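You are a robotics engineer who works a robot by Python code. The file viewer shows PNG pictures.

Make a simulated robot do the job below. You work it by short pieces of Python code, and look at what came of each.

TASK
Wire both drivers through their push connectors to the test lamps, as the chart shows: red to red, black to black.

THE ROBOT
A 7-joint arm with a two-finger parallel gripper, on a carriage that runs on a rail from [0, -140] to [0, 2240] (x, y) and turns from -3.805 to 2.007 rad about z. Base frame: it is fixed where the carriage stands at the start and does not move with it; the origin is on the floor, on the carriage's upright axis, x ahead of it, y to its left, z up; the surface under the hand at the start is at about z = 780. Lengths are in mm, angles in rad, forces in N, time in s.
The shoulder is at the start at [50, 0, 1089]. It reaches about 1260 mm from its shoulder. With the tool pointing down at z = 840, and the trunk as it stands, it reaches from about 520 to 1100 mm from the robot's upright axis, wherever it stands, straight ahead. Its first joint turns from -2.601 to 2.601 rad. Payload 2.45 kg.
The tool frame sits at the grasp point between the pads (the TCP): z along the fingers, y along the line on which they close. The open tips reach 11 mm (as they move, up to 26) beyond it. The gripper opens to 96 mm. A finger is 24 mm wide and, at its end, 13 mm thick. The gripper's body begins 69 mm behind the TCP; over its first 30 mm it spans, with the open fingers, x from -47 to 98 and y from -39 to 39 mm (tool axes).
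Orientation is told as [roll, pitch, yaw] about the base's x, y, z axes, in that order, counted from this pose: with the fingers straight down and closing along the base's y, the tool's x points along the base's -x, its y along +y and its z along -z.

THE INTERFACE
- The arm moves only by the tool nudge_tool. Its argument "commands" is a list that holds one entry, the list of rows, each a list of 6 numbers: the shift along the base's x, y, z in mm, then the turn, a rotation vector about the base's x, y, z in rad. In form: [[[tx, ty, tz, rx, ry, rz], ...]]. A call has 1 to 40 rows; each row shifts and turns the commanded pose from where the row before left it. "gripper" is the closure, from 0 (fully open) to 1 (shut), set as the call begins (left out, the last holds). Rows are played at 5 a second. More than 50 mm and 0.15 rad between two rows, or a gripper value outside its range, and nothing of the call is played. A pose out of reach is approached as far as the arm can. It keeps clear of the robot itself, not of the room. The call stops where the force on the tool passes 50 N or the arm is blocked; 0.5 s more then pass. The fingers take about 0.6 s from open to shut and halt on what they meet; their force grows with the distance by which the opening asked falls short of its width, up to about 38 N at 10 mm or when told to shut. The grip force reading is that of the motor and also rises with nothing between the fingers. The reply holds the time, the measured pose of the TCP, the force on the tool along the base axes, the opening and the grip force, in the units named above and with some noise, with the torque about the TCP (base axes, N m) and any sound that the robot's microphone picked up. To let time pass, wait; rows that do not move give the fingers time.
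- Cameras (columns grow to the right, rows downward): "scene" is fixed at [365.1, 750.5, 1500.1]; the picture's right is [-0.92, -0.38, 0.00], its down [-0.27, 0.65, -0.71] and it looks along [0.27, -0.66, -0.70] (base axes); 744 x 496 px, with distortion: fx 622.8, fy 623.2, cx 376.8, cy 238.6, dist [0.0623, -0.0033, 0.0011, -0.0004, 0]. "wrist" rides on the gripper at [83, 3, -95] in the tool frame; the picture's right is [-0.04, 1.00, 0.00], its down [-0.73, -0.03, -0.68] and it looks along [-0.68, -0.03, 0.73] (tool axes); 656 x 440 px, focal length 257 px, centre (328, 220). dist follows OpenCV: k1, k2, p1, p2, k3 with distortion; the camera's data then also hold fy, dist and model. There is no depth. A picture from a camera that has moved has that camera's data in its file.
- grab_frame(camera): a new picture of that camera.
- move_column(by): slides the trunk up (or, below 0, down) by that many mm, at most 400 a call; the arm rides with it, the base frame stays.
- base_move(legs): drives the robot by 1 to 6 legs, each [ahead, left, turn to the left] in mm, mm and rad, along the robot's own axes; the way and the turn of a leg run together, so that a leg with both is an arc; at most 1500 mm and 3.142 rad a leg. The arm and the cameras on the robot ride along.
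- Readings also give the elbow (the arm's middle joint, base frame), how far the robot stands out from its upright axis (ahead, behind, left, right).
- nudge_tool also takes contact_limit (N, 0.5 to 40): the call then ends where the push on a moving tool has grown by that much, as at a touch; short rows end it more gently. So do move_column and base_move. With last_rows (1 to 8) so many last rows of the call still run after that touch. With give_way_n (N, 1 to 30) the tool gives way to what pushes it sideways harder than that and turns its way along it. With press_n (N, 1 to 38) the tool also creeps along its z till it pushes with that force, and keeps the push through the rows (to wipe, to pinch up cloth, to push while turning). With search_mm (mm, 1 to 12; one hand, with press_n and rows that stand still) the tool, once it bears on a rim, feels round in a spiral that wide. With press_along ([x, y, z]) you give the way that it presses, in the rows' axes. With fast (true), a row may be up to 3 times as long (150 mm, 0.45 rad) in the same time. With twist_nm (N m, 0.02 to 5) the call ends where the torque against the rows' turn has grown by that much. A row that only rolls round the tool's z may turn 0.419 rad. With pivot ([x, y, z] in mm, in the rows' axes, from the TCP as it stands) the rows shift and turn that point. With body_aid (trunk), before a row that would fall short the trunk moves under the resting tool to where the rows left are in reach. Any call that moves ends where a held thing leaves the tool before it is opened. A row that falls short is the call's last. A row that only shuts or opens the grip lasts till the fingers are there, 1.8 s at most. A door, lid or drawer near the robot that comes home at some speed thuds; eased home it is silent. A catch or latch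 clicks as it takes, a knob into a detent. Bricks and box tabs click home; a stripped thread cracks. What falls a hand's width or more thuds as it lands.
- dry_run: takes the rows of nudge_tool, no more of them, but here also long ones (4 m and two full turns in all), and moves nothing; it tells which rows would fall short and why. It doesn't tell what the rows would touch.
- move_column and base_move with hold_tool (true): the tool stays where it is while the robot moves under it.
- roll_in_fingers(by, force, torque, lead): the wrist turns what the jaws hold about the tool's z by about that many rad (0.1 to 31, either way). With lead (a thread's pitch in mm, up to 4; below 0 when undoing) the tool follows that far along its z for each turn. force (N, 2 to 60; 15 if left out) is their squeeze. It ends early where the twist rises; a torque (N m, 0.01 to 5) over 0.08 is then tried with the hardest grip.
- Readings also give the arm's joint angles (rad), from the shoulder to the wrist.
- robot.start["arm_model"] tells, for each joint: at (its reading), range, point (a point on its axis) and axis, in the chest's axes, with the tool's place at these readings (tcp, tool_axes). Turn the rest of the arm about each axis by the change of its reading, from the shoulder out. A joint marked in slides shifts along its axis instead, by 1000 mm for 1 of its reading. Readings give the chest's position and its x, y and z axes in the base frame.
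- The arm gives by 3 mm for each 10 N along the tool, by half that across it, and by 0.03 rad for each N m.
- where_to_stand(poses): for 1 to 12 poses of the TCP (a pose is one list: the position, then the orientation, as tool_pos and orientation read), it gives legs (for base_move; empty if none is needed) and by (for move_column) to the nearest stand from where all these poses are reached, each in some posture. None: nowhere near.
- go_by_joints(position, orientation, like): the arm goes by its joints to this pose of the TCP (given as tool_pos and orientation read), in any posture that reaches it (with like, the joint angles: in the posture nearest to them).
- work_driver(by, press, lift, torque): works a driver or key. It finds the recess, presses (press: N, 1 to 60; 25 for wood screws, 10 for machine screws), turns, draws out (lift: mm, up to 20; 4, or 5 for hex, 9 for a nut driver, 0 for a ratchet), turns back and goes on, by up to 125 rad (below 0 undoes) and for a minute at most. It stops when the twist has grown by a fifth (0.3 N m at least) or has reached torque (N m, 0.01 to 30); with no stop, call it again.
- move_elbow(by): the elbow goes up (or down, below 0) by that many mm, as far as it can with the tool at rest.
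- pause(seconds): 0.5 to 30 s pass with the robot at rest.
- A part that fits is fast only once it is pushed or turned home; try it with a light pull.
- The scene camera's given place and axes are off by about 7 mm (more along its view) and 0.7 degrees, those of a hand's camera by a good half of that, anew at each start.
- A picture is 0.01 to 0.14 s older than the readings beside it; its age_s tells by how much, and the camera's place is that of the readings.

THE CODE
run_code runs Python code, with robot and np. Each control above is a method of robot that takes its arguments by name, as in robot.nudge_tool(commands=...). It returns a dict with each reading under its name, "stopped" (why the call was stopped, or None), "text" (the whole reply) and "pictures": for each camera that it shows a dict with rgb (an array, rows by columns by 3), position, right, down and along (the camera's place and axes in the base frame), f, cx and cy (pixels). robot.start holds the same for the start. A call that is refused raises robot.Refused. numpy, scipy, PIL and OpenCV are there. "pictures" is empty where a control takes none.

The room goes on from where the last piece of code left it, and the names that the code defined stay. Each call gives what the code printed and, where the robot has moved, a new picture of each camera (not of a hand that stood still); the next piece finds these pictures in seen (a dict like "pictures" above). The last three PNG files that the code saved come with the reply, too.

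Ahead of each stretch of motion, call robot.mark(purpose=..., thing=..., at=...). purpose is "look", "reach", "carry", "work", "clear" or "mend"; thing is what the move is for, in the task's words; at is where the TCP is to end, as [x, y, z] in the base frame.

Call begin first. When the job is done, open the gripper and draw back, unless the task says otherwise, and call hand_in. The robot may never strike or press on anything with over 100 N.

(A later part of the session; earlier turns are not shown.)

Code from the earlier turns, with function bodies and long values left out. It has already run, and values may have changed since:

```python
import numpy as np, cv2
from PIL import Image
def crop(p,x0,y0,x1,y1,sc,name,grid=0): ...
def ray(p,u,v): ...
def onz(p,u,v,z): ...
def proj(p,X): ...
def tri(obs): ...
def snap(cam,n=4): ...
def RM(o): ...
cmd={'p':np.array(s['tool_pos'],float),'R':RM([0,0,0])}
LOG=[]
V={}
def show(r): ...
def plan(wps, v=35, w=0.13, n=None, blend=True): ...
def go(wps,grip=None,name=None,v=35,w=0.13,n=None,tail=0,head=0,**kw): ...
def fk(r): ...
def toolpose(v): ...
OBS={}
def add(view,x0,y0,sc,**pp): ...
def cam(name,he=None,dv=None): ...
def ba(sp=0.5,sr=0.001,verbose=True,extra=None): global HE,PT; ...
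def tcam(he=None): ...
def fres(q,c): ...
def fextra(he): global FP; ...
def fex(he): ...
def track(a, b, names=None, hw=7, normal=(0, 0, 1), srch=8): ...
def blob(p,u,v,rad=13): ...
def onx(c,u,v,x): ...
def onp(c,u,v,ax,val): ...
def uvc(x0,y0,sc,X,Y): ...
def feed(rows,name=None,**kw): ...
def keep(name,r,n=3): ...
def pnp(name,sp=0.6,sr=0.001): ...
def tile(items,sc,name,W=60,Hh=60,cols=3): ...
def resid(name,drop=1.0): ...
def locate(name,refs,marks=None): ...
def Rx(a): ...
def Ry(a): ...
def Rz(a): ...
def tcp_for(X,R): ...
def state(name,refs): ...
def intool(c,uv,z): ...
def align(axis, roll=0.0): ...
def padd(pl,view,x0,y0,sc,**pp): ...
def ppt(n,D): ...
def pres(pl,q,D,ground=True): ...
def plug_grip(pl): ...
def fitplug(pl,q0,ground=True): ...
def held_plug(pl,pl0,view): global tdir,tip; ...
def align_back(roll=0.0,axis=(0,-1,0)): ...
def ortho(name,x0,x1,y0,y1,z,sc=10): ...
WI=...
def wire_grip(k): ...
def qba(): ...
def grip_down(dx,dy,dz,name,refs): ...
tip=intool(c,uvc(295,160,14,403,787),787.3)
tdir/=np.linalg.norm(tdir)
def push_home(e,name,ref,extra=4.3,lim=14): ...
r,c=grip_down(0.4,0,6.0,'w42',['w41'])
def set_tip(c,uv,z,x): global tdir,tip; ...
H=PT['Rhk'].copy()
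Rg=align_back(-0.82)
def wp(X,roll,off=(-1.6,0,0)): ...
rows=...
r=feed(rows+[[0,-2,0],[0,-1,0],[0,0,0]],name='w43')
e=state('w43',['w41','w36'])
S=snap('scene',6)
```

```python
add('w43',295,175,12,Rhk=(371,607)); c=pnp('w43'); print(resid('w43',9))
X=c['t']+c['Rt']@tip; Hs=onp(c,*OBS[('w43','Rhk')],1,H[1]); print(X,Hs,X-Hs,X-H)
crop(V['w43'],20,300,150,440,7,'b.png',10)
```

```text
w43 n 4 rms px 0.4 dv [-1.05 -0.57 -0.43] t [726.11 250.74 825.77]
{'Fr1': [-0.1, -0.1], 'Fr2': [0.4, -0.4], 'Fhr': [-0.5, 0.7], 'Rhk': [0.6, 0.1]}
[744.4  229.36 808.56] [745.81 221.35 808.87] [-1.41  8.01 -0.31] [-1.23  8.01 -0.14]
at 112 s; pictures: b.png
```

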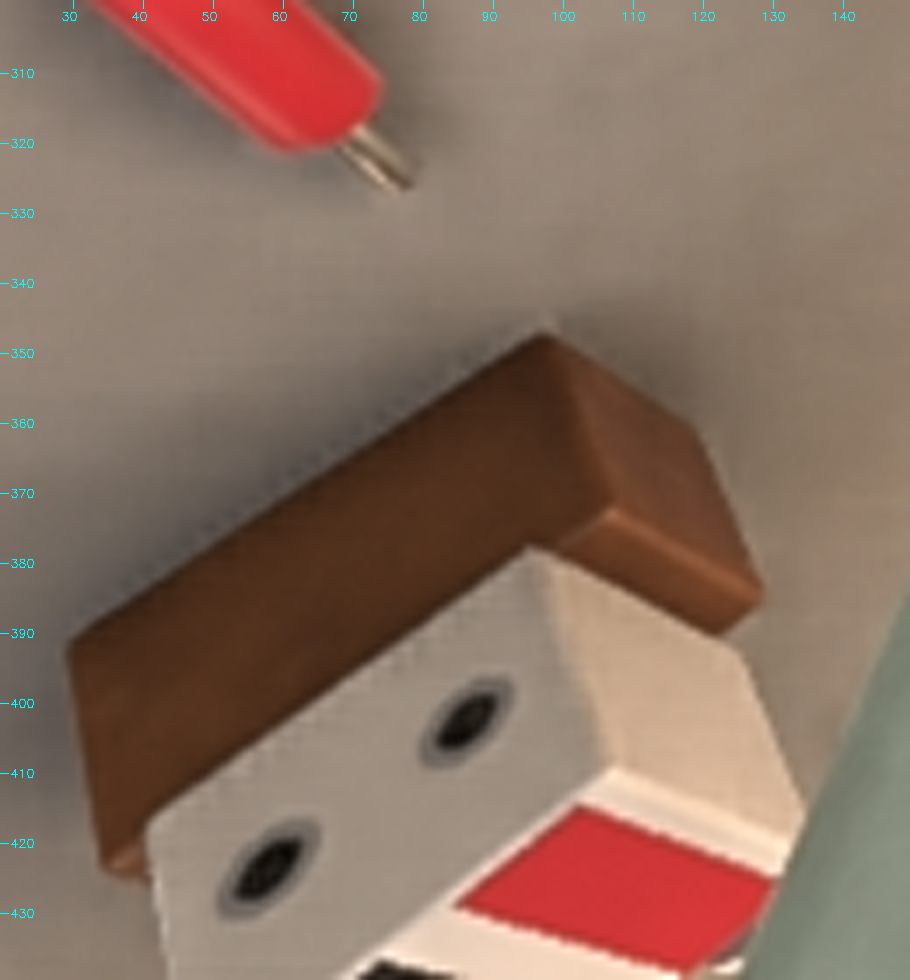

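```python
add('w43',20,300,7,Fhk=(268,869),Fhr=(467,722),Fr1=(452,905),Fr2=(582,802),Frt=(408,192))
qba(); c=cam('w43'); print(resid('w43',9),PT['Rhk'],PT['Fhk'],PT['Fhr'],PT['Frt']); print(c['t']+c['Rt']@tip-H)
robot.mark(purpose='work',thing='rear black wire into rear connector',at=tcp_for(H+[0,-7.8,0],Rg).tolist())
r=feed([[0.6,-2.4,0],[0.4,-2.4,0],[0,-1.5,0],[0,0,0]],name='w44')
e=state('w44',['w43'])
crop(V['w44'],295,175,350,255,12,'b.png',10)
```

```text
cost 643.8629439266498 dof 1067 HE [ 3.69  2.64 -0.62] [-1.91 -1.15 -5.03] sd [0.25 0.15 0.45] [0.8  0.83 0.83]
{'Fr1': [-0.0, 0.1], 'Fr2': [-0.1, 0.0], 'Fhr': [0.0, -0.1], 'Rhk': [0.3, -0.1], 'Fhk': [-0.1, -0.2], 'Frt': [0.1, 0.2]} [745.74 221.45 809.17] [605.74 221.59 809.53] [614.35 221.51 809.43] [624.31 236.78 787.57]
[-0.64  8.13 -0.21]
t 113.1 pos [727.8, 243.9, 826.3] ori [0.814, -0.003, -1.552] F [0.2, 1.4, 1.5] T [-0.01, -0.02, 0.02] w 4.8 g 36.3 stop None | cmd [726.14 243.52 825.9 ]
   > joints allow a turn about the tool's z of: [0.698, -5.236]
w44 n 4 rms px 0.07 dv [-0.26  0.13 -0.02] t [727.77 243.81 825.77]
w44 n 4 rms px 0.07 dv [-0.26  0.13 -0.02] t [727.77 243.81 825.77]
tip [746.07 222.42 808.57] tip-hole [ 0.44  1.08 -0.13] dir [0.0, -1.0, -0.005] ty [0.686, 0.015, 0.727]
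at 113 s; pictures: scene, wrist, b.png
```

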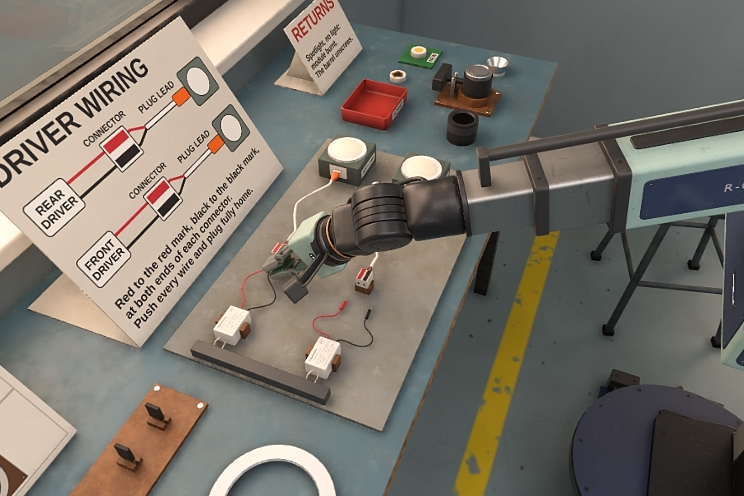

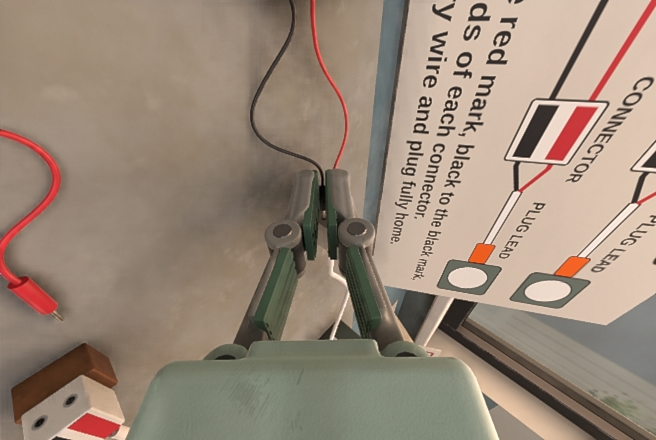

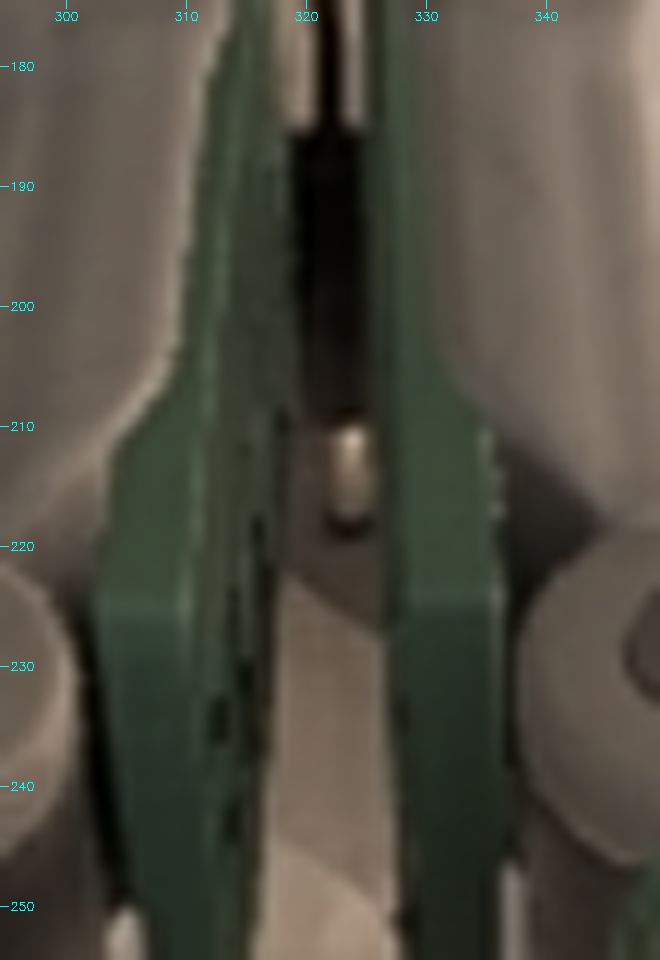

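```python
H=PT['Rhk'].copy()
def push_home(e,name,ref,extra=4.3,lim=14,pull=4.0):
    tot=e[1]+7.6+extra; n=int(round(tot/1.15))
    r=feed([[-0.6*e[0],-tot/n,-0.7*e[2]]]+[[0,-tot/n,0]]*(n-1)+[[0,0,0]]*2,name=name,contact_limit=lim)
    e=state(name,[ref]); crop(V[name],295,175,350,255,12,'a.png',10)
    if 'snap' in r['text']:
        back=(cam(name)['t'][1]-cmd['p'][1])+pull
        r=feed([[0,back*0.38,0],[0,back*0.38,0],[0,back*0.24,0]]+[[0,0,0]]*3,name=name+'p')
        e=state(name+'p',[name])
    return r,e
r,e=push_home(np.array([0.2,1.0,-0.2]),'w45','w44',pull=3.5)
```

```text
t 115.9 pos [728.3, 235.2, 826.1] ori [0.822, 0.009, -1.535] F [1.6, 13.0, 0.7] T [0.2, -0.05, 0.25] w 4.8 g 36.5 stop None | cmd [726.02 230.62 826.04]
   > mean force: [1.3, 12.48, 0.23]
   > joints allow a turn about the tool's z of: [0.698, -5.236]
   > heard: snap
w45 n 4 rms px 0.12 dv [ 0.13 -0.23  0.12] t [727.35 234.32 825.78]
w45 n 4 rms px 0.12 dv [ 0.13 -0.23  0.12] t [727.35 234.32 825.78]
tip [746.11 213.44 808.45] tip-hole [ 0.37 -8.01 -0.72] dir [0.017, -1.0, -0.016] ty [0.681, 0.019, 0.732]
t 117.2 pos [727.8, 235.9, 827.4] ori [0.82, -0.004, -1.546] F [2.2, -1.7, 0.3] T [-0.07, -0.02, 0.01] w 4.8 g 36.8 stop None | cmd [726.02 237.82 826.04]
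   > mean force: [1.63, -1.72, 0.14]
   > joints allow a turn about the tool's z of: [0.698, -5.236]
w45p n 4 rms px 0.17 dv [ 0.17  0.04 -0.48] t [727.79 235.54 826.06]
w45p n 4 rms px 0.17 dv [ 0.17  0.04 -0.48] t [727.79 235.54 826.06]
tip [746.27 214.24 808.95] tip-hole [ 0.53 -7.22 -0.22] dir [0.005, -1.0, -0.004] ty [0.683, 0.019, 0.73]
at 117 s; pictures: scene, wrist, a.png
```

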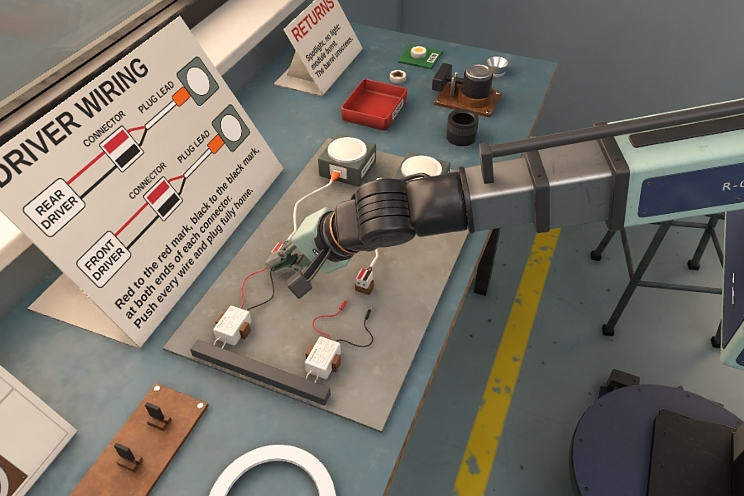

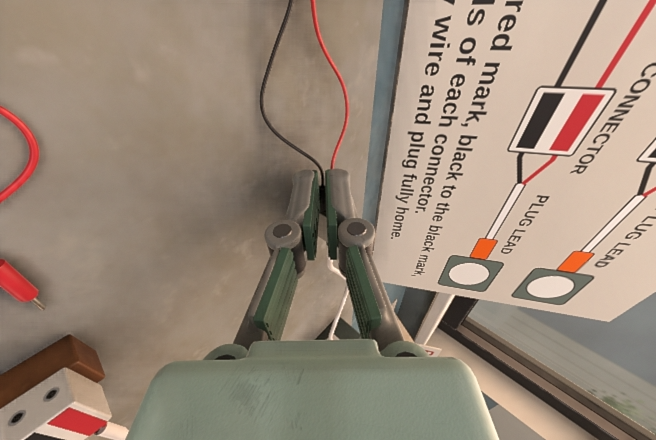

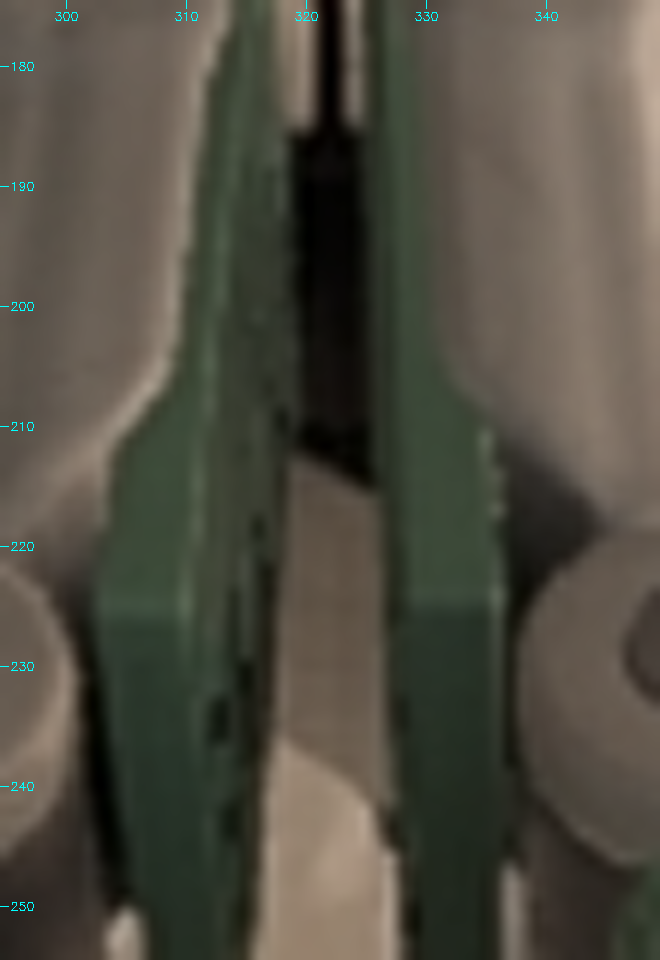

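```python
r=feed([[0,1.7,0]]+[[0,0,0]]*2,name='w46'); e=state('w46',['w45p'])
if r['force'][1]<-3 and e[1]<-6.7:
    WI['Fr']=((624.7,237.1),(626.2,260.5))
    g,Rf=wire_grip('Fr'); print(g)
    robot.mark(purpose='clear',thing='rear driver, black wire',at=[715,239,836])
    r=feed([[0,-2.6,0],[0,0,0],[0,0,0],[-3.7,0.7,3.4],[-7.3,1.5,7]],gripper=0.84)
    robot.mark(purpose='reach',thing='front driver, red wire',at=g.tolist())
    r=go([([695,245,848],Ry(-0.66)@Rz(-1.57)),(g+[8,0,30],Ry(-0.08)@Rf),(g+[-2.2,0,17],Rf),(g+[-2.2,0,6],Rf)],v=18,w=0.11,tail=1,name='w47')
    c=locate('w47',['w41','w19'])
    print(c['t']-g)
    crop(V['w47'],440,150,600,310,6,'a.png',10)
    Image.fromarray(ortho('w47',575,640,230,285,787.6)).save('b.png')
```

```text
t 117.9 pos [727.9, 236.3, 827.4] ori [0.817, -0.005, -1.55] F [1.1, -4.7, 0.0] T [-0.09, -0.03, -0.08] w 4.8 g 36.4 stop None | cmd [726.02 239.52 826.04]
   > mean force: [0.92, -4.32, 0.81]
   > joints allow a turn about the tool's z of: [0.698, -5.236]
w46 n 4 rms px 0.23 dv [-0.11  0.54 -0.98] t [727.75 235.64 825.79]
w46 n 4 rms px 0.23 dv [-0.11  0.54 -0.98] t [727.75 235.64 825.79]
tip [746.14 214.25 808.7 ] tip-hole [ 0.4  -7.2  -0.47] dir [0.003, -1.0, -0.002] ty [0.684, 0.019, 0.729]
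[626.09 258.86 812.3 ]
t 119.4 pos [717.8, 238.5, 837.2] ori [0.819, -0.004, -1.549] F [0.2, 0.5, 0.0] T [-0.02, -0.01, 0.0] w 14.7 g 0.0 stop None | cmd [715.02 239.12 836.44]
   > joints allow a turn about the tool's z of: [0.698, -5.236]
t 121.8 pos [627.3, 260.2, 819.1] ori [-0.003, 0.007, -1.635] F [0.3, 0.1, 0.8] T [0.03, -0.03, -0.03] w 14.7 g 0.1 stop None | cmd [623.89 258.86 818.3 ]
   > joints allow a turn about the tool's z of: [0.873, -5.061]
w47 n 12 rms px 0.32 dv [-0.29 -0.28  0.31] t [626.64 259.49 819.43]
w47 n 12 rms px 0.32 dv [-0.29 -0.28  0.31] t [626.64 259.49 819.43]
[0.55 0.64 7.13]
at 122 s; pictures: scene, wrist, a.png, b.png
```

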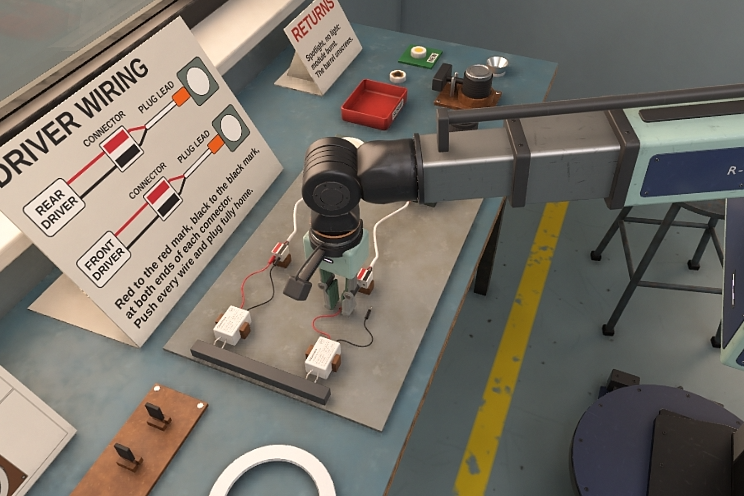

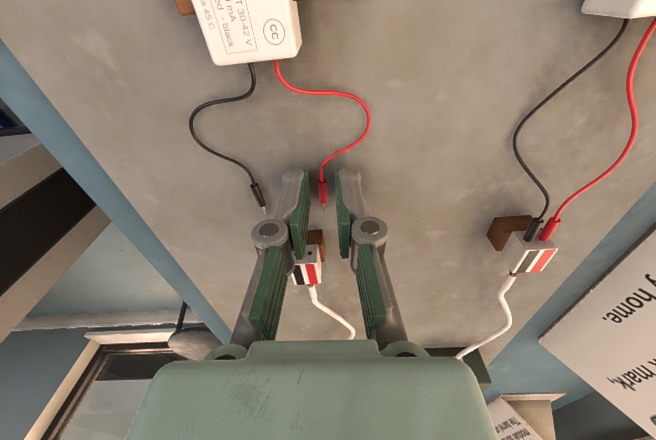

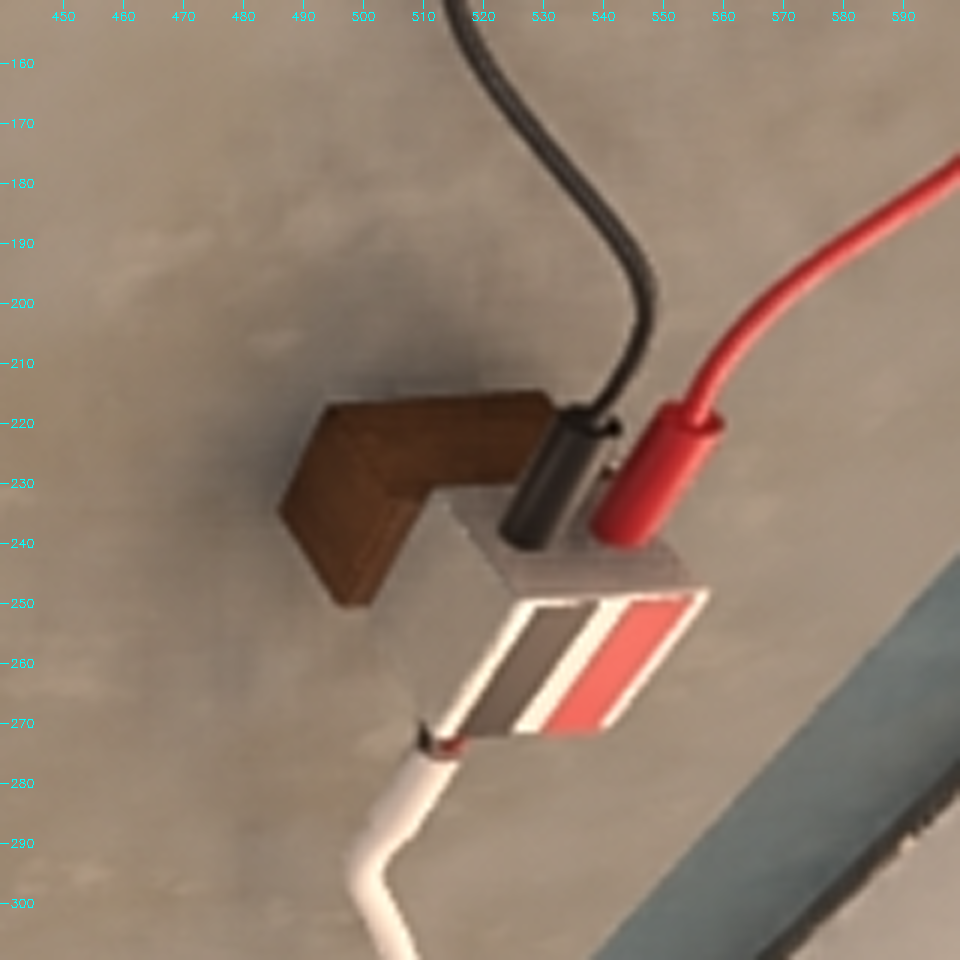

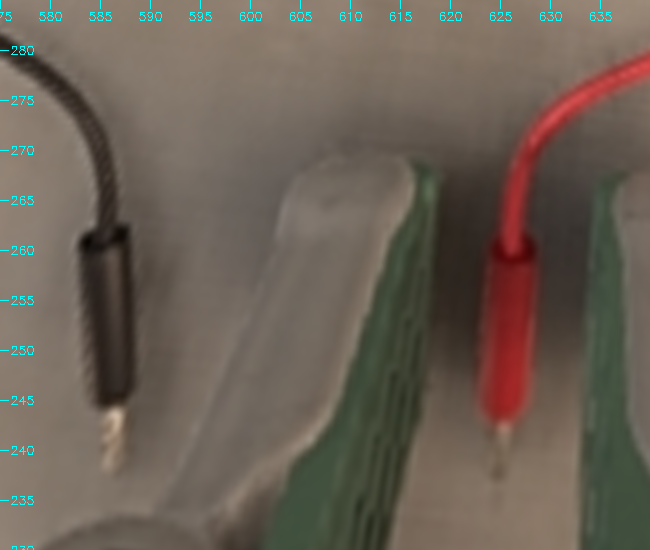

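```python
for n in ['Rhk','Rhr']: PT.pop(n,None)
r,c=grip_down(-0.4,-0.3,7.0,'w48',['w47'])
print(c['Rt'].T@(np.array([624.8,237.1,787.7])-c['t']))
```

```text
t 123.5 pos [625.3, 259.1, 812.2] ori [-0.003, 0.006, -1.635] F [-0.1, -0.3, 0.8] T [0.01, 0.0, 0.03] w 14.7 g 0.1 stop stopped in row 6: the force on the tool changed by as much as was asked; the commanded pose now lies on the row's line, as far along as the tool got | cmd [623.49 258.56 812.2 ]
   > joints allow a turn about the tool's z of: [0.873, -5.061]
   > stopped in row 6: the force on the tool changed by as much as was asked; the commanded pose now lies on the row's line, as far along as the tool got
t 124.7 pos [625.2, 259.2, 812.2] ori [-0.003, 0.006, -1.635] F [-0.2, 0.0, -0.4] T [0.01, 0.02, 0.01] w 4.9 g 36.4 stop None | cmd [623.49 258.56 811.7 ]
   > mean force: [-0.2, -0.1, 0.06]
   > joints allow a turn about the tool's z of: [0.873, -5.061]
w48 n 10 rms px 0.45 dv [ 0.37  0.56 -0.13] t [625.46 259.04 812.33]
w48 n 10 rms px 0.45 dv [ 0.37  0.56 -0.13] t [625.46 259.04 812.33]
[-22.08   0.81  24.5 ]
at 125 s; pictures: scene, wrist, a.png
```

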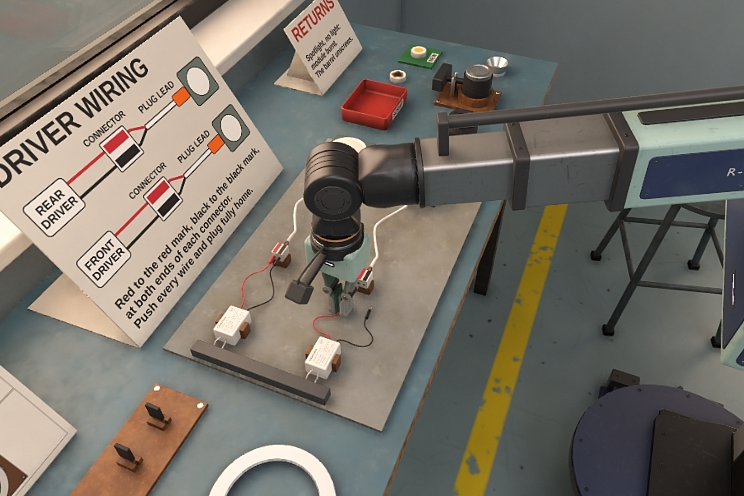

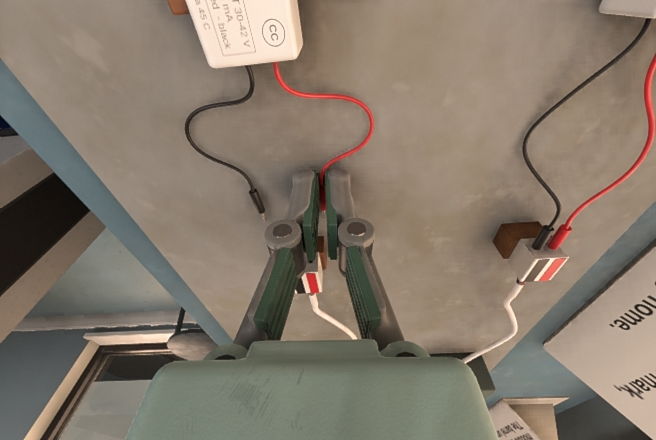

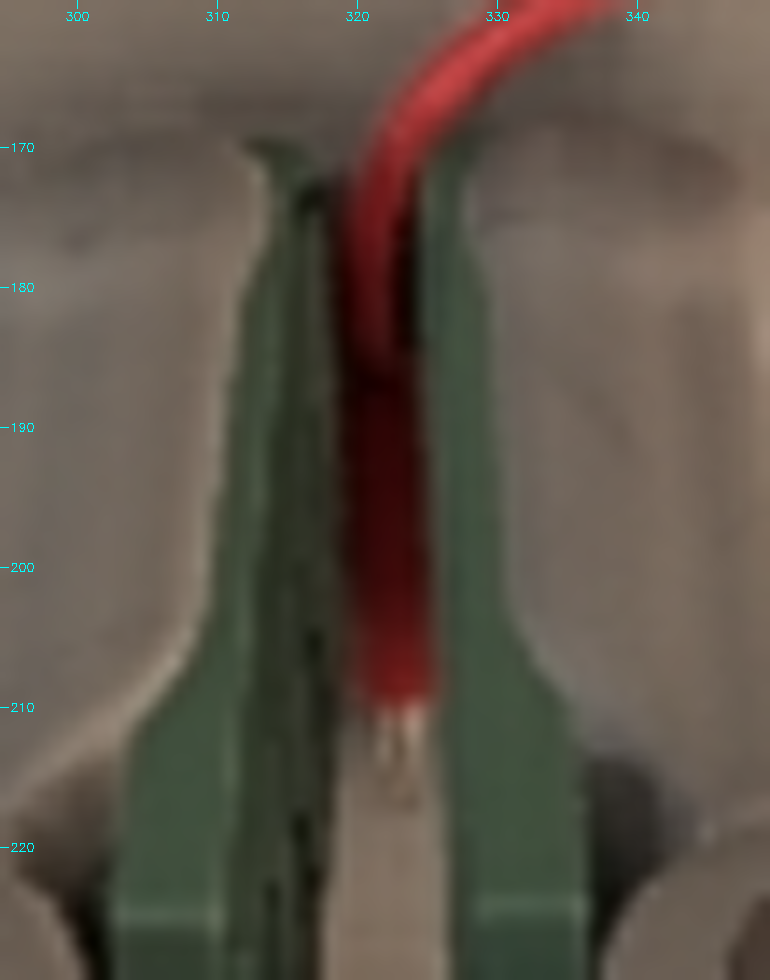

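```python
set_tip(c,uvc(295,160,14,404,808),787.7,-21.9)
H=PT['Fhr'].copy(); H[2]=809.35
Rg=align_back(); p=tcp_for(H+[0,3,0],Rg); print(p)
robot.mark(purpose='carry',thing='front driver, red wire',at=p.tolist())
p=p+[-1.9,0,0]
rows,_,_=plan([(cmd['p']+[-1,-1,9],None),(p+[0.5,7,0],Rg),(p+[0,3,0],Rg)],v=9,w=0.06)
r=feed(rows+[[0,-2,0],[0,-1,0],[0,0,0]],name='w49')
e=state('w49',['w47'])
crop(V['w49'],295,175,350,255,12,'a.png',10)
```

```text
[-21.9   -0.21  24.5 ] [-1.0, -0.014, -0.006]
[614.26 246.27 833.98]
t 126.3 pos [612.5, 246.3, 832.8] ori [-0.005, 0.016, -1.556] F [-0.3, -0.2, -0.4] T [-0.01, -0.01, 0.0] w 4.9 g 36.4 stop None | cmd [612.36 246.27 833.98]
   > joints allow a turn about the tool's z of: [1.047, -4.887]
w49 n 6 rms px 0.3 dv [ 1.09 -0.11  0.42] t [614.29 245.83 833.13]
w49 n 6 rms px 0.3 dv [ 1.09 -0.11  0.42] t [614.29 245.83 833.13]
tip [614.26 224.33 808.27] tip-hole [-0.08  2.82 -1.08] dir [0.0, -1.0, -0.01] ty [1.0, 0.014, -0.005]
at 126 s; pictures: scene, wrist, a.png
```

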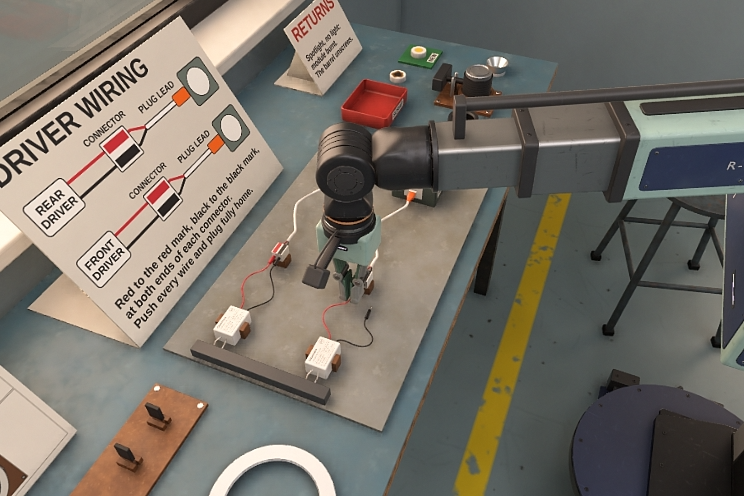

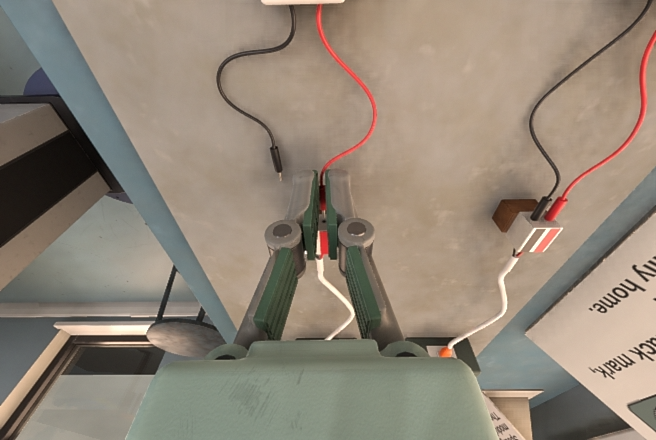

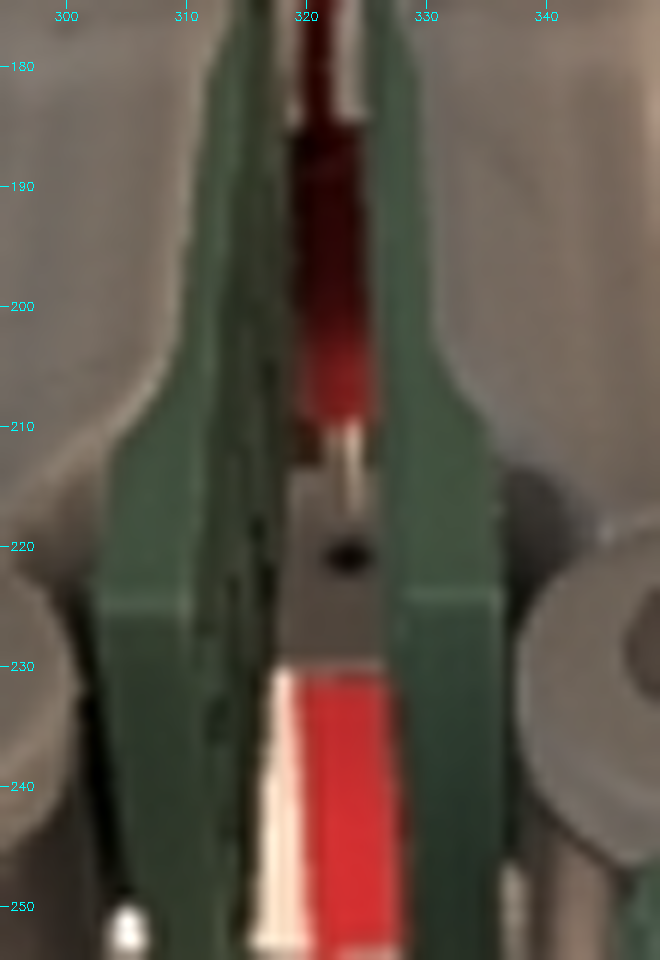

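```python
c=cam('w49'); print('hole seen at',onp(c,*uvc(295,175,12,347,557),1,H[1]))
robot.mark(purpose='work',thing='front red wire into front connector',at=tcp_for(H+[0,-7.5,0],Rg).tolist())
r,e=push_home(np.array([0,2.8,-1.2]),'w50','w49',extra=3.8,pull=3.8)
```

```text
hole seen at [614.25 221.51 809.12]
t 129.3 pos [614.5, 234.8, 834.3] ori [-0.001, 0.021, -1.555] F [-0.5, 7.9, -2.9] T [0.22, 0.01, 0.01] w 4.9 g 36.1 stop None | cmd [612.36 232.07 834.82]
   > mean force: [-0.19, 7.45, -2.65]
   > joints allow a turn about the tool's z of: [1.047, -4.887]
   > heard: snap
w50 n 4 rms px 0.33 dv [0.17 0.86 0.15] t [614.06 234.93 834.25]
w50 n 4 rms px 0.33 dv [0.17 0.86 0.15] t [614.06 234.93 834.25]
tip [614.16 213.55 809.29] tip-hole [-0.19 -7.96 -0.06] dir [0.002, -1.0, -0.015] ty [1.0, 0.016, -0.001]
t 130.6 pos [613.8, 236.0, 834.2] ori [-0.003, 0.004, -1.559] F [1.0, -4.7, -3.1] T [-0.04, -0.02, 0.0] w 4.9 g 36.6 stop None | cmd [612.36 238.73 834.82]
   > mean force: [0.09, -4.68, -2.79]
   > joints allow a turn about the tool's z of: [1.047, -4.887]
w50p n 4 rms px 0.21 dv [ 0.1   0.73 -0.25] t [613.97 236.74 834.33]
w50p n 4 rms px 0.21 dv [ 0.1   0.73 -0.25] t [613.97 236.74 834.33]
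tip [613.96 214.98 809.7 ] tip-hole [-0.39 -6.53  0.35] dir [-0.002, -1.0, -0.0] ty [1.0, 0.012, -0.003]
at 131 s; pictures: scene, wrist, a.png
```

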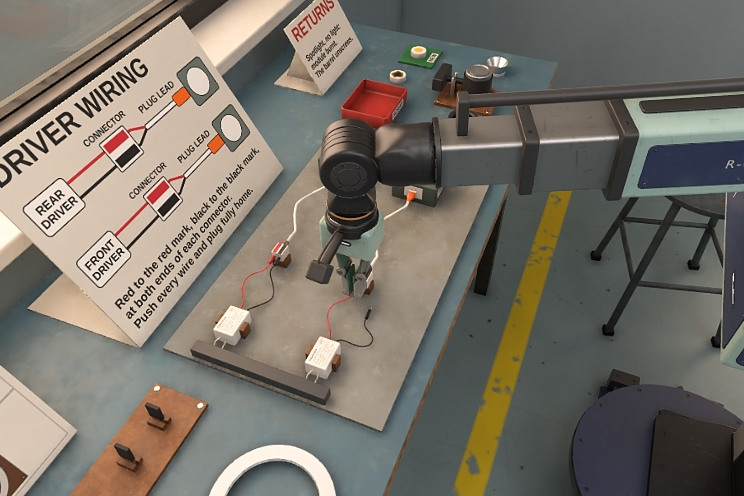

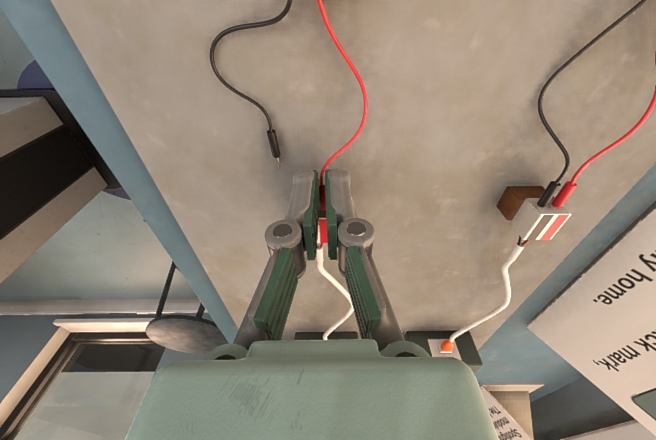

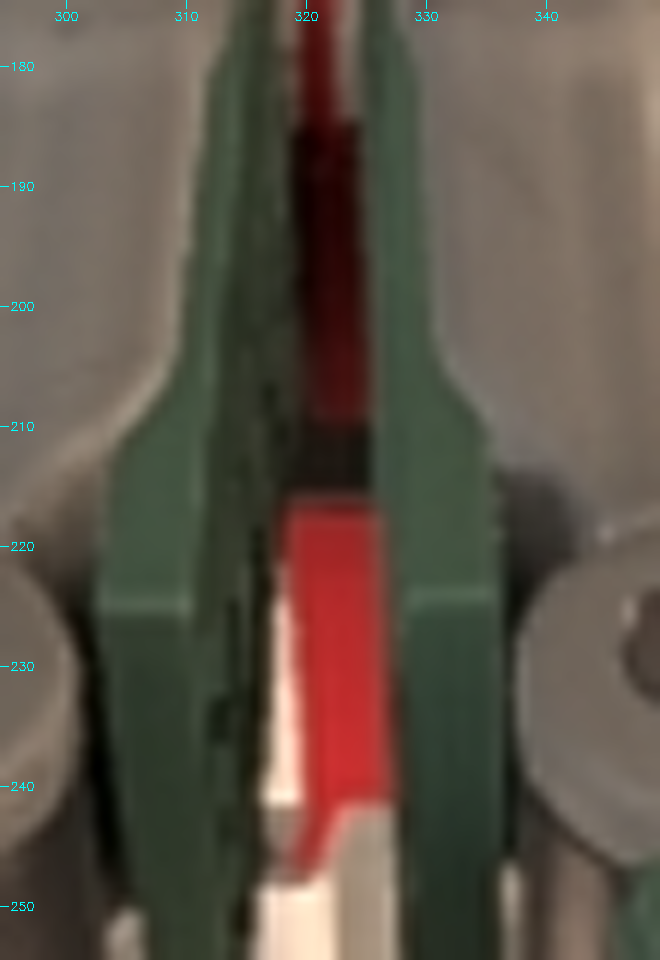

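```python
PT.pop('Fhr',None)
WI['Fk']=((586.6,238.1),(585.7,261.4)); g,Rf=wire_grip('Fk'); print(g)
robot.mark(purpose='clear',thing='front driver, red wire',at=[614,236,884])
r=feed([[0,-2.6,-0.4],[0,0,0],[0,0,0]],gripper=0.84)
r=robot.move_column(by=50); LOG.append(r); cmd['p']=cmd['p']+[0,0,50]; show(r); print(r['chest position'])
robot.mark(purpose='reach',thing='front driver, black wire',at=g.tolist())
r=go([(g+[-1,-2,42],Rf),(g+[-2.4,0,22],Rf),(g+[-2.4,0,8],Rf)],v=17,w=0.1,tail=1,name='w51')
c=locate('w51',['w47','w41'])
print(c['t']-g)
crop(V['w51'],270,140,430,300,6,'a.png',10)
Image.fromarray(ortho('w51',570,605,230,285,787.7)).save('b.png')
```

```text
[585.76 259.88 812.3 ]
t 131.3 pos [616.2, 236.3, 835.6] ori [-0.006, 0.013, -1.558] F [0.2, 0.7, -0.2] T [0.02, -0.02, -0.01] w 14.8 g 0.1 stop None | cmd [612.36 236.13 834.42]
   > mean force: [-0.34, -0.24, -0.06]
   > joints allow a turn about the tool's z of: [1.047, -4.887]
t 132.6 pos [614.3, 235.8, 884.2] ori [-0.006, 0.013, -1.558] F [0.2, 0.3, 0.2] T [0.02, -0.02, 0.01] w 14.8 g 0.1 stop None | cmd [612.36 236.13 884.42]
[-0.4, -0.4, 1138.7]
t 134.2 pos [586.0, 260.4, 820.9] ori [-0.003, 0.008, -1.532] F [-0.2, -0.1, 0.1] T [0.0, -0.01, -0.03] w 14.8 g 0.0 stop None | cmd [583.36 259.88 820.3 ]
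   > joints allow a turn about the tool's z of: [0.873, -4.887]
w51 n 5 rms px 0.17 dv [-0.74 -0.42  0.5 ] t [584.78 259.27 821.48]
w51 n 5 rms px 0.17 dv [-0.74 -0.42  0.5 ] t [584.78 259.27 821.48]
[-0.98 -0.61  9.18]
at 134 s; pictures: scene, wrist, a.png, b.png
```

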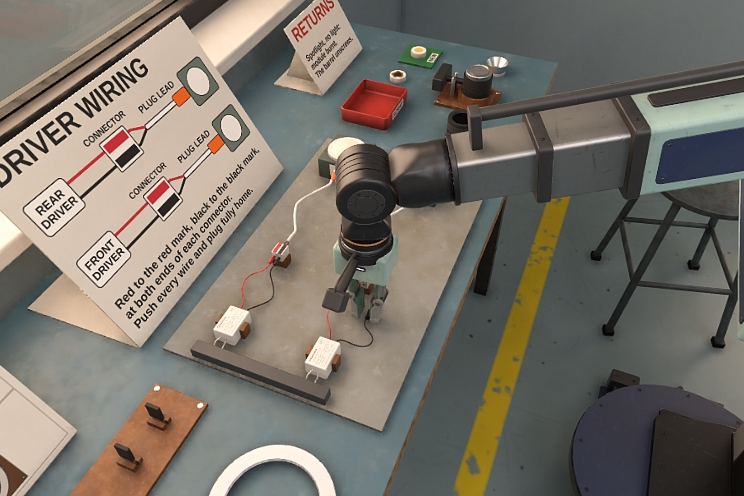

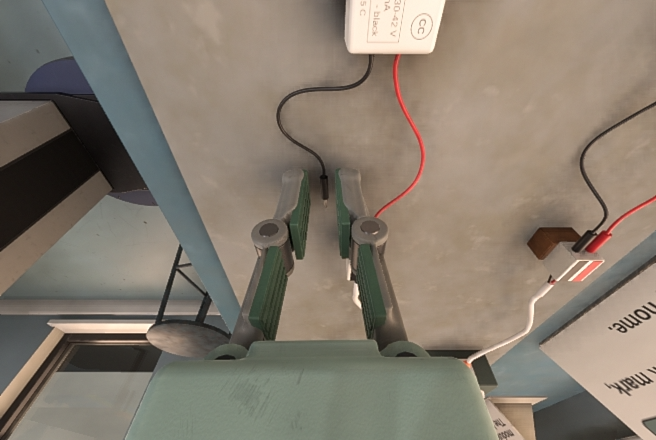

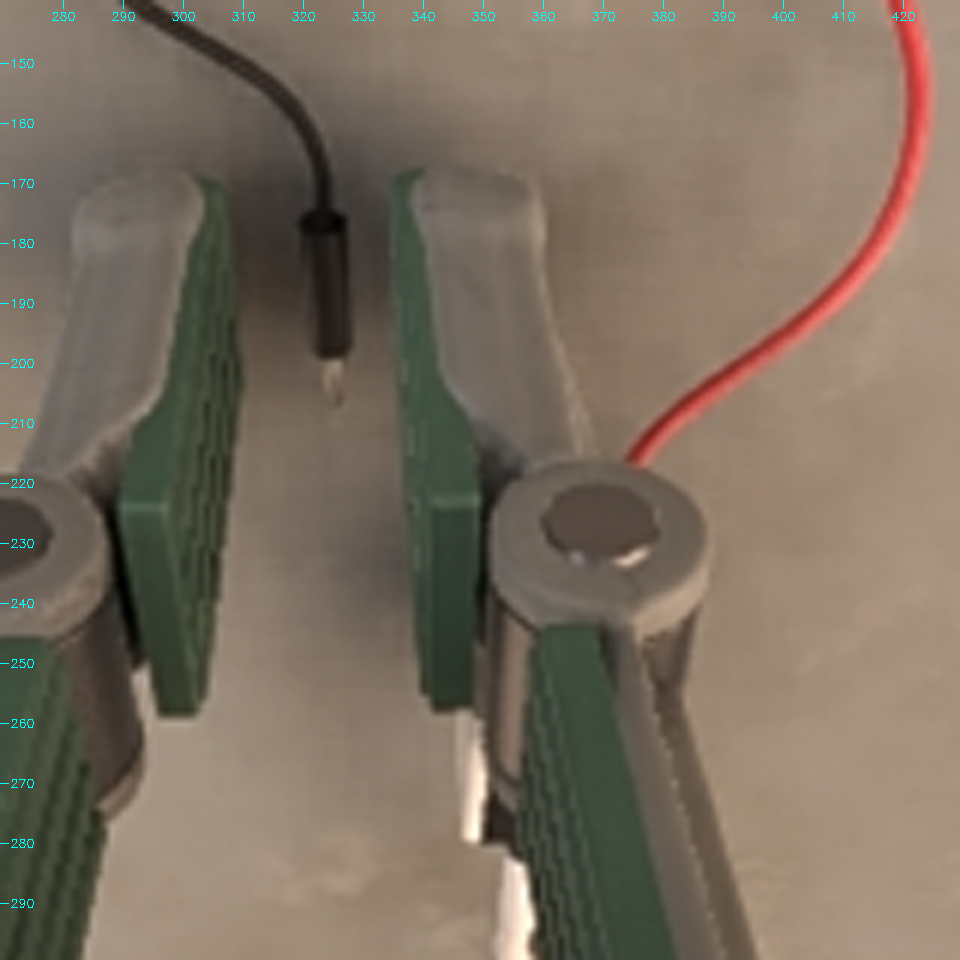

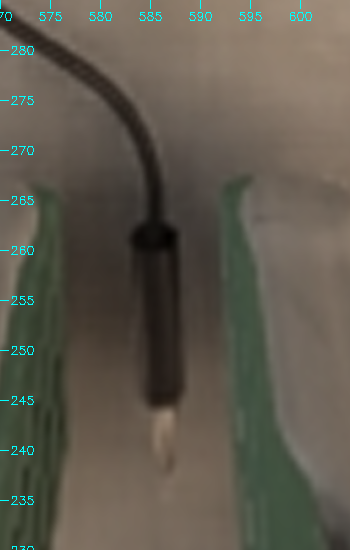

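```python
r,c=grip_down(0.5,0.5,9.0,'w52',['w51'])
print(c['Rt'].T@(np.array([586.5,238.1,787.7])-c['t']))
rows,_,_=plan([([586,252,826],Ry(-0.82)@Rz(-np.pi/2))],v=10,w=0.1)
print(robot.dry_run(commands=[rows+[[0,-22,0,0,0,0],[0,7,0,0,0,0],[-8,4,7.5,0,0,0],[-8,6,15,0,0.15,0]]])['text'])
```

```text
t 136.0 pos [585.7, 260.0, 812.7] ori [-0.003, 0.006, -1.532] F [0.1, -0.5, 0.3] T [-0.03, 0.0, 0.02] w 14.8 g 0.3 stop stopped in row 6: the force on the tool changed by as much as was asked; the commanded pose now lies on the row's line, as far along as the tool got | cmd [583.86 260.38 812.7 ]
   > joints allow a turn about the tool's z of: [0.873, -4.887]
   > stopped in row 6: the force on the tool changed by as much as was asked; the commanded pose now lies on the row's line, as far along as the tool got
t 137.6 pos [585.7, 260.1, 812.8] ori [-0.003, 0.006, -1.532] F [-0.9, -0.9, 0.2] T [-0.01, -0.02, 0.03] w 4.8 g 36.1 stop None | cmd [583.86 260.38 812.2 ]
   > mean force: [0.05, 0.24, 0.06]
   > joints allow a turn about the tool's z of: [0.873, -4.887]
w52 n 4 rms px 0.15 dv [-0.08  0.04 -0.  ] t [585.64 259.38 812.36]
w52 n 4 rms px 0.15 dv [-0.08  0.04 -0.  ] t [585.64 259.38 812.36]
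[-21.45   0.12  24.53]
every row is in reach
at 138 s; pictures: scene, wrist, a.png
```

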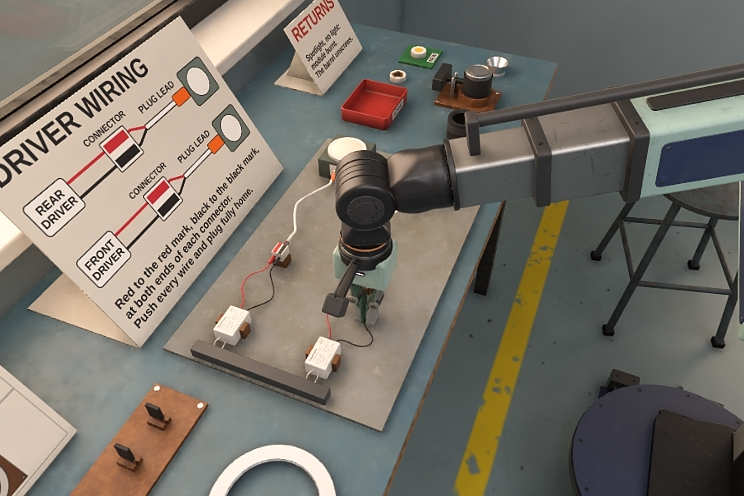

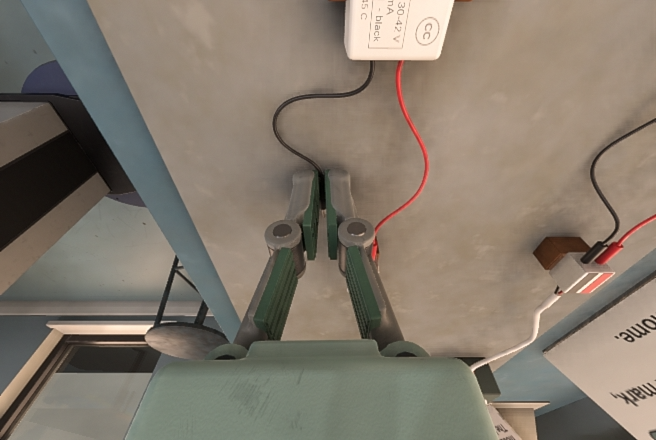

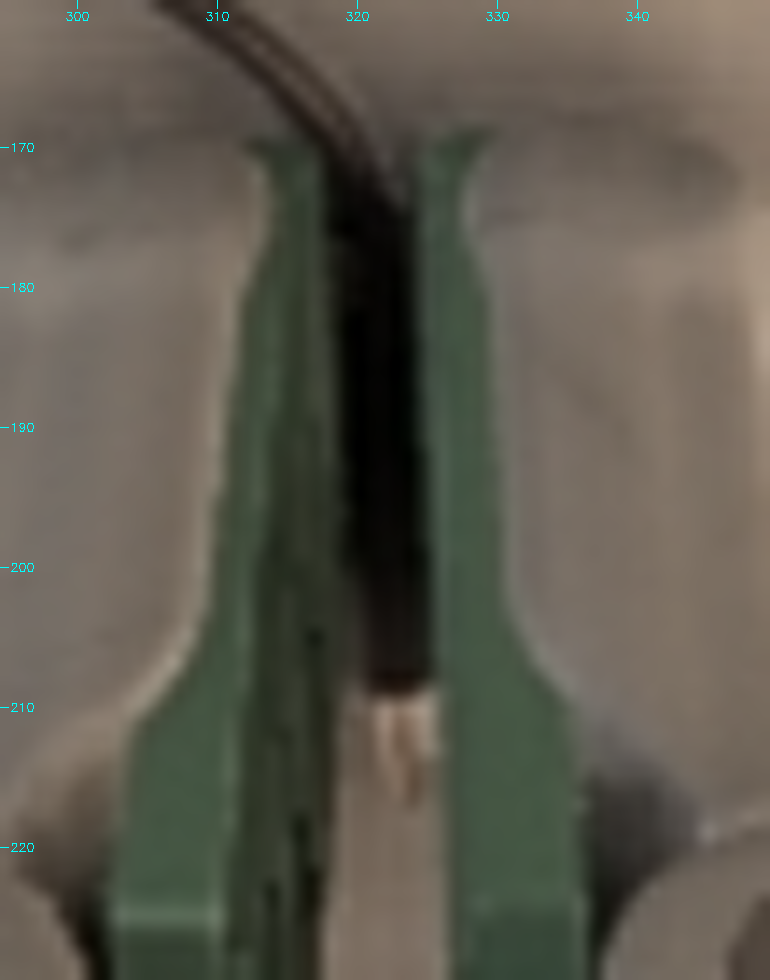

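```python
set_tip(c,uvc(295,160,14,405,800),787.7,-21.3)
H=PT['Fhk'].copy(); H[2]=809.35
Rg=align_back(-0.82)
robot.mark(purpose='carry',thing='front driver, black wire',at=tcp_for(H+[0,6,0],Rg).tolist())
off=(-1.2,0,0)
rows,_,_=plan([wp([587,238,798],0),wp([593,237,809],-0.45),wp(H+[-4,12,1],-0.82,off),wp(H+[-0.3,9,0.2],-0.82,off)],v=9,w=0.09)
r=feed(rows+[[0,-2,0],[0,-1,0],[0,0,0]],name='w53')
e=state('w53',['w47','w51'])
crop(V['w53'],295,175,350,255,12,'a.png',10)
crop(V['w53'],370,110,490,230,8,'b.png',10)
```

```text
[-21.3   -0.14  24.52] [-1.0, -0.009, -0.006]
t 140.7 pos [588.6, 248.4, 827.3] ori [0.821, 0.002, -1.554] F [0.0, 1.0, 0.0] T [0.05, 0.02, 0.01] w 4.8 g 36.5 stop None | cmd [586.18 248.74 826.33]
   > joints allow a turn about the tool's z of: [0.349, -5.585]
Traceback (most recent call last):
  File "code34", line 16, in locate
    pnp(name); resid(name,1.2); return pnp(name)
    ~~~^^^^^^
  File "code24", line 4, in pnp
    o=least_squares(lambda d:np.r_[d[:3]/sp,d[3:]/sr,((proj(cam(name,dv=d),X)-uv)/0.3).ravel()],np.zeros(6),x_scale='jac',loss='soft_l1')
  File "code24", line 4, in <lambda>
    o=least_squares(lambda d:np.r_[d[:3]/sp,d[3:]/sr,((proj(cam(name,dv=d),X)-uv)/0.3).ravel()],np.zeros(6),x_scale='jac',loss='soft_l1')
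                                                       ~~~~^^^^^^^^^^^^^^^^^^
  File "code2", line 14, in proj
    X=np.atleast_2d(X)-p['position']
      ~~~~~~~~~~~~~~~~^~~~~~~~~~~~~~
ValueError: operands could not be broadcast together with shapes (1,0) (3,)
at 141 s; pictures: scene, wrist
```

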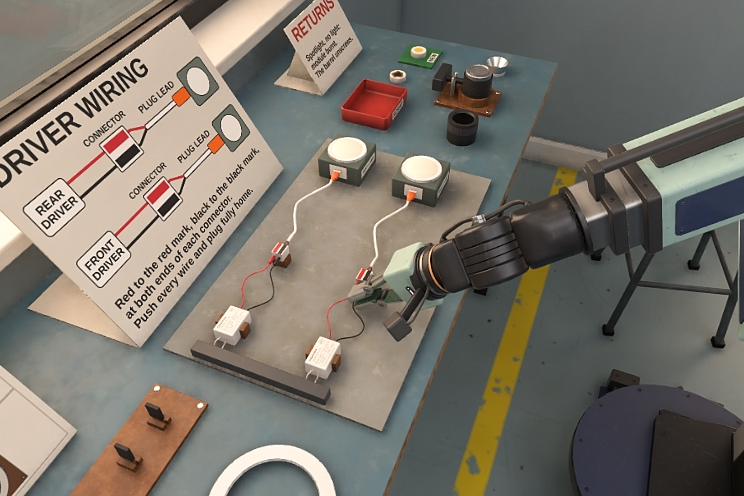

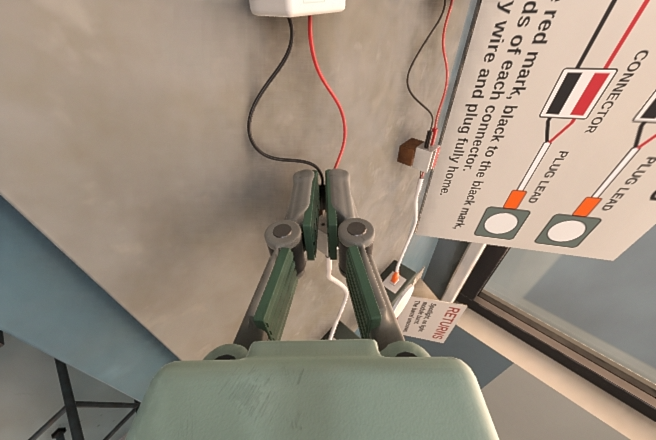

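```python
c=cam('w53'); print(c['t'],fk(r),c['t']+c['Rt']@tip-H,proj(c,H),proj(c,PT['Rw1']),proj(c,PT['Rw2']))
crop(V['w53'],295,175,350,255,12,'a.png',10)
crop(V['w53'],385,120,455,190,12,'b.png',10)
```

```text
[588.29 248.54 827.49] [589.12 250.03 827.31] [0.77 6.   1.28] [321.45 222.69] [398.35 144.33] [395.71 160.51]
at 141 s; pictures: a.png, b.png
```

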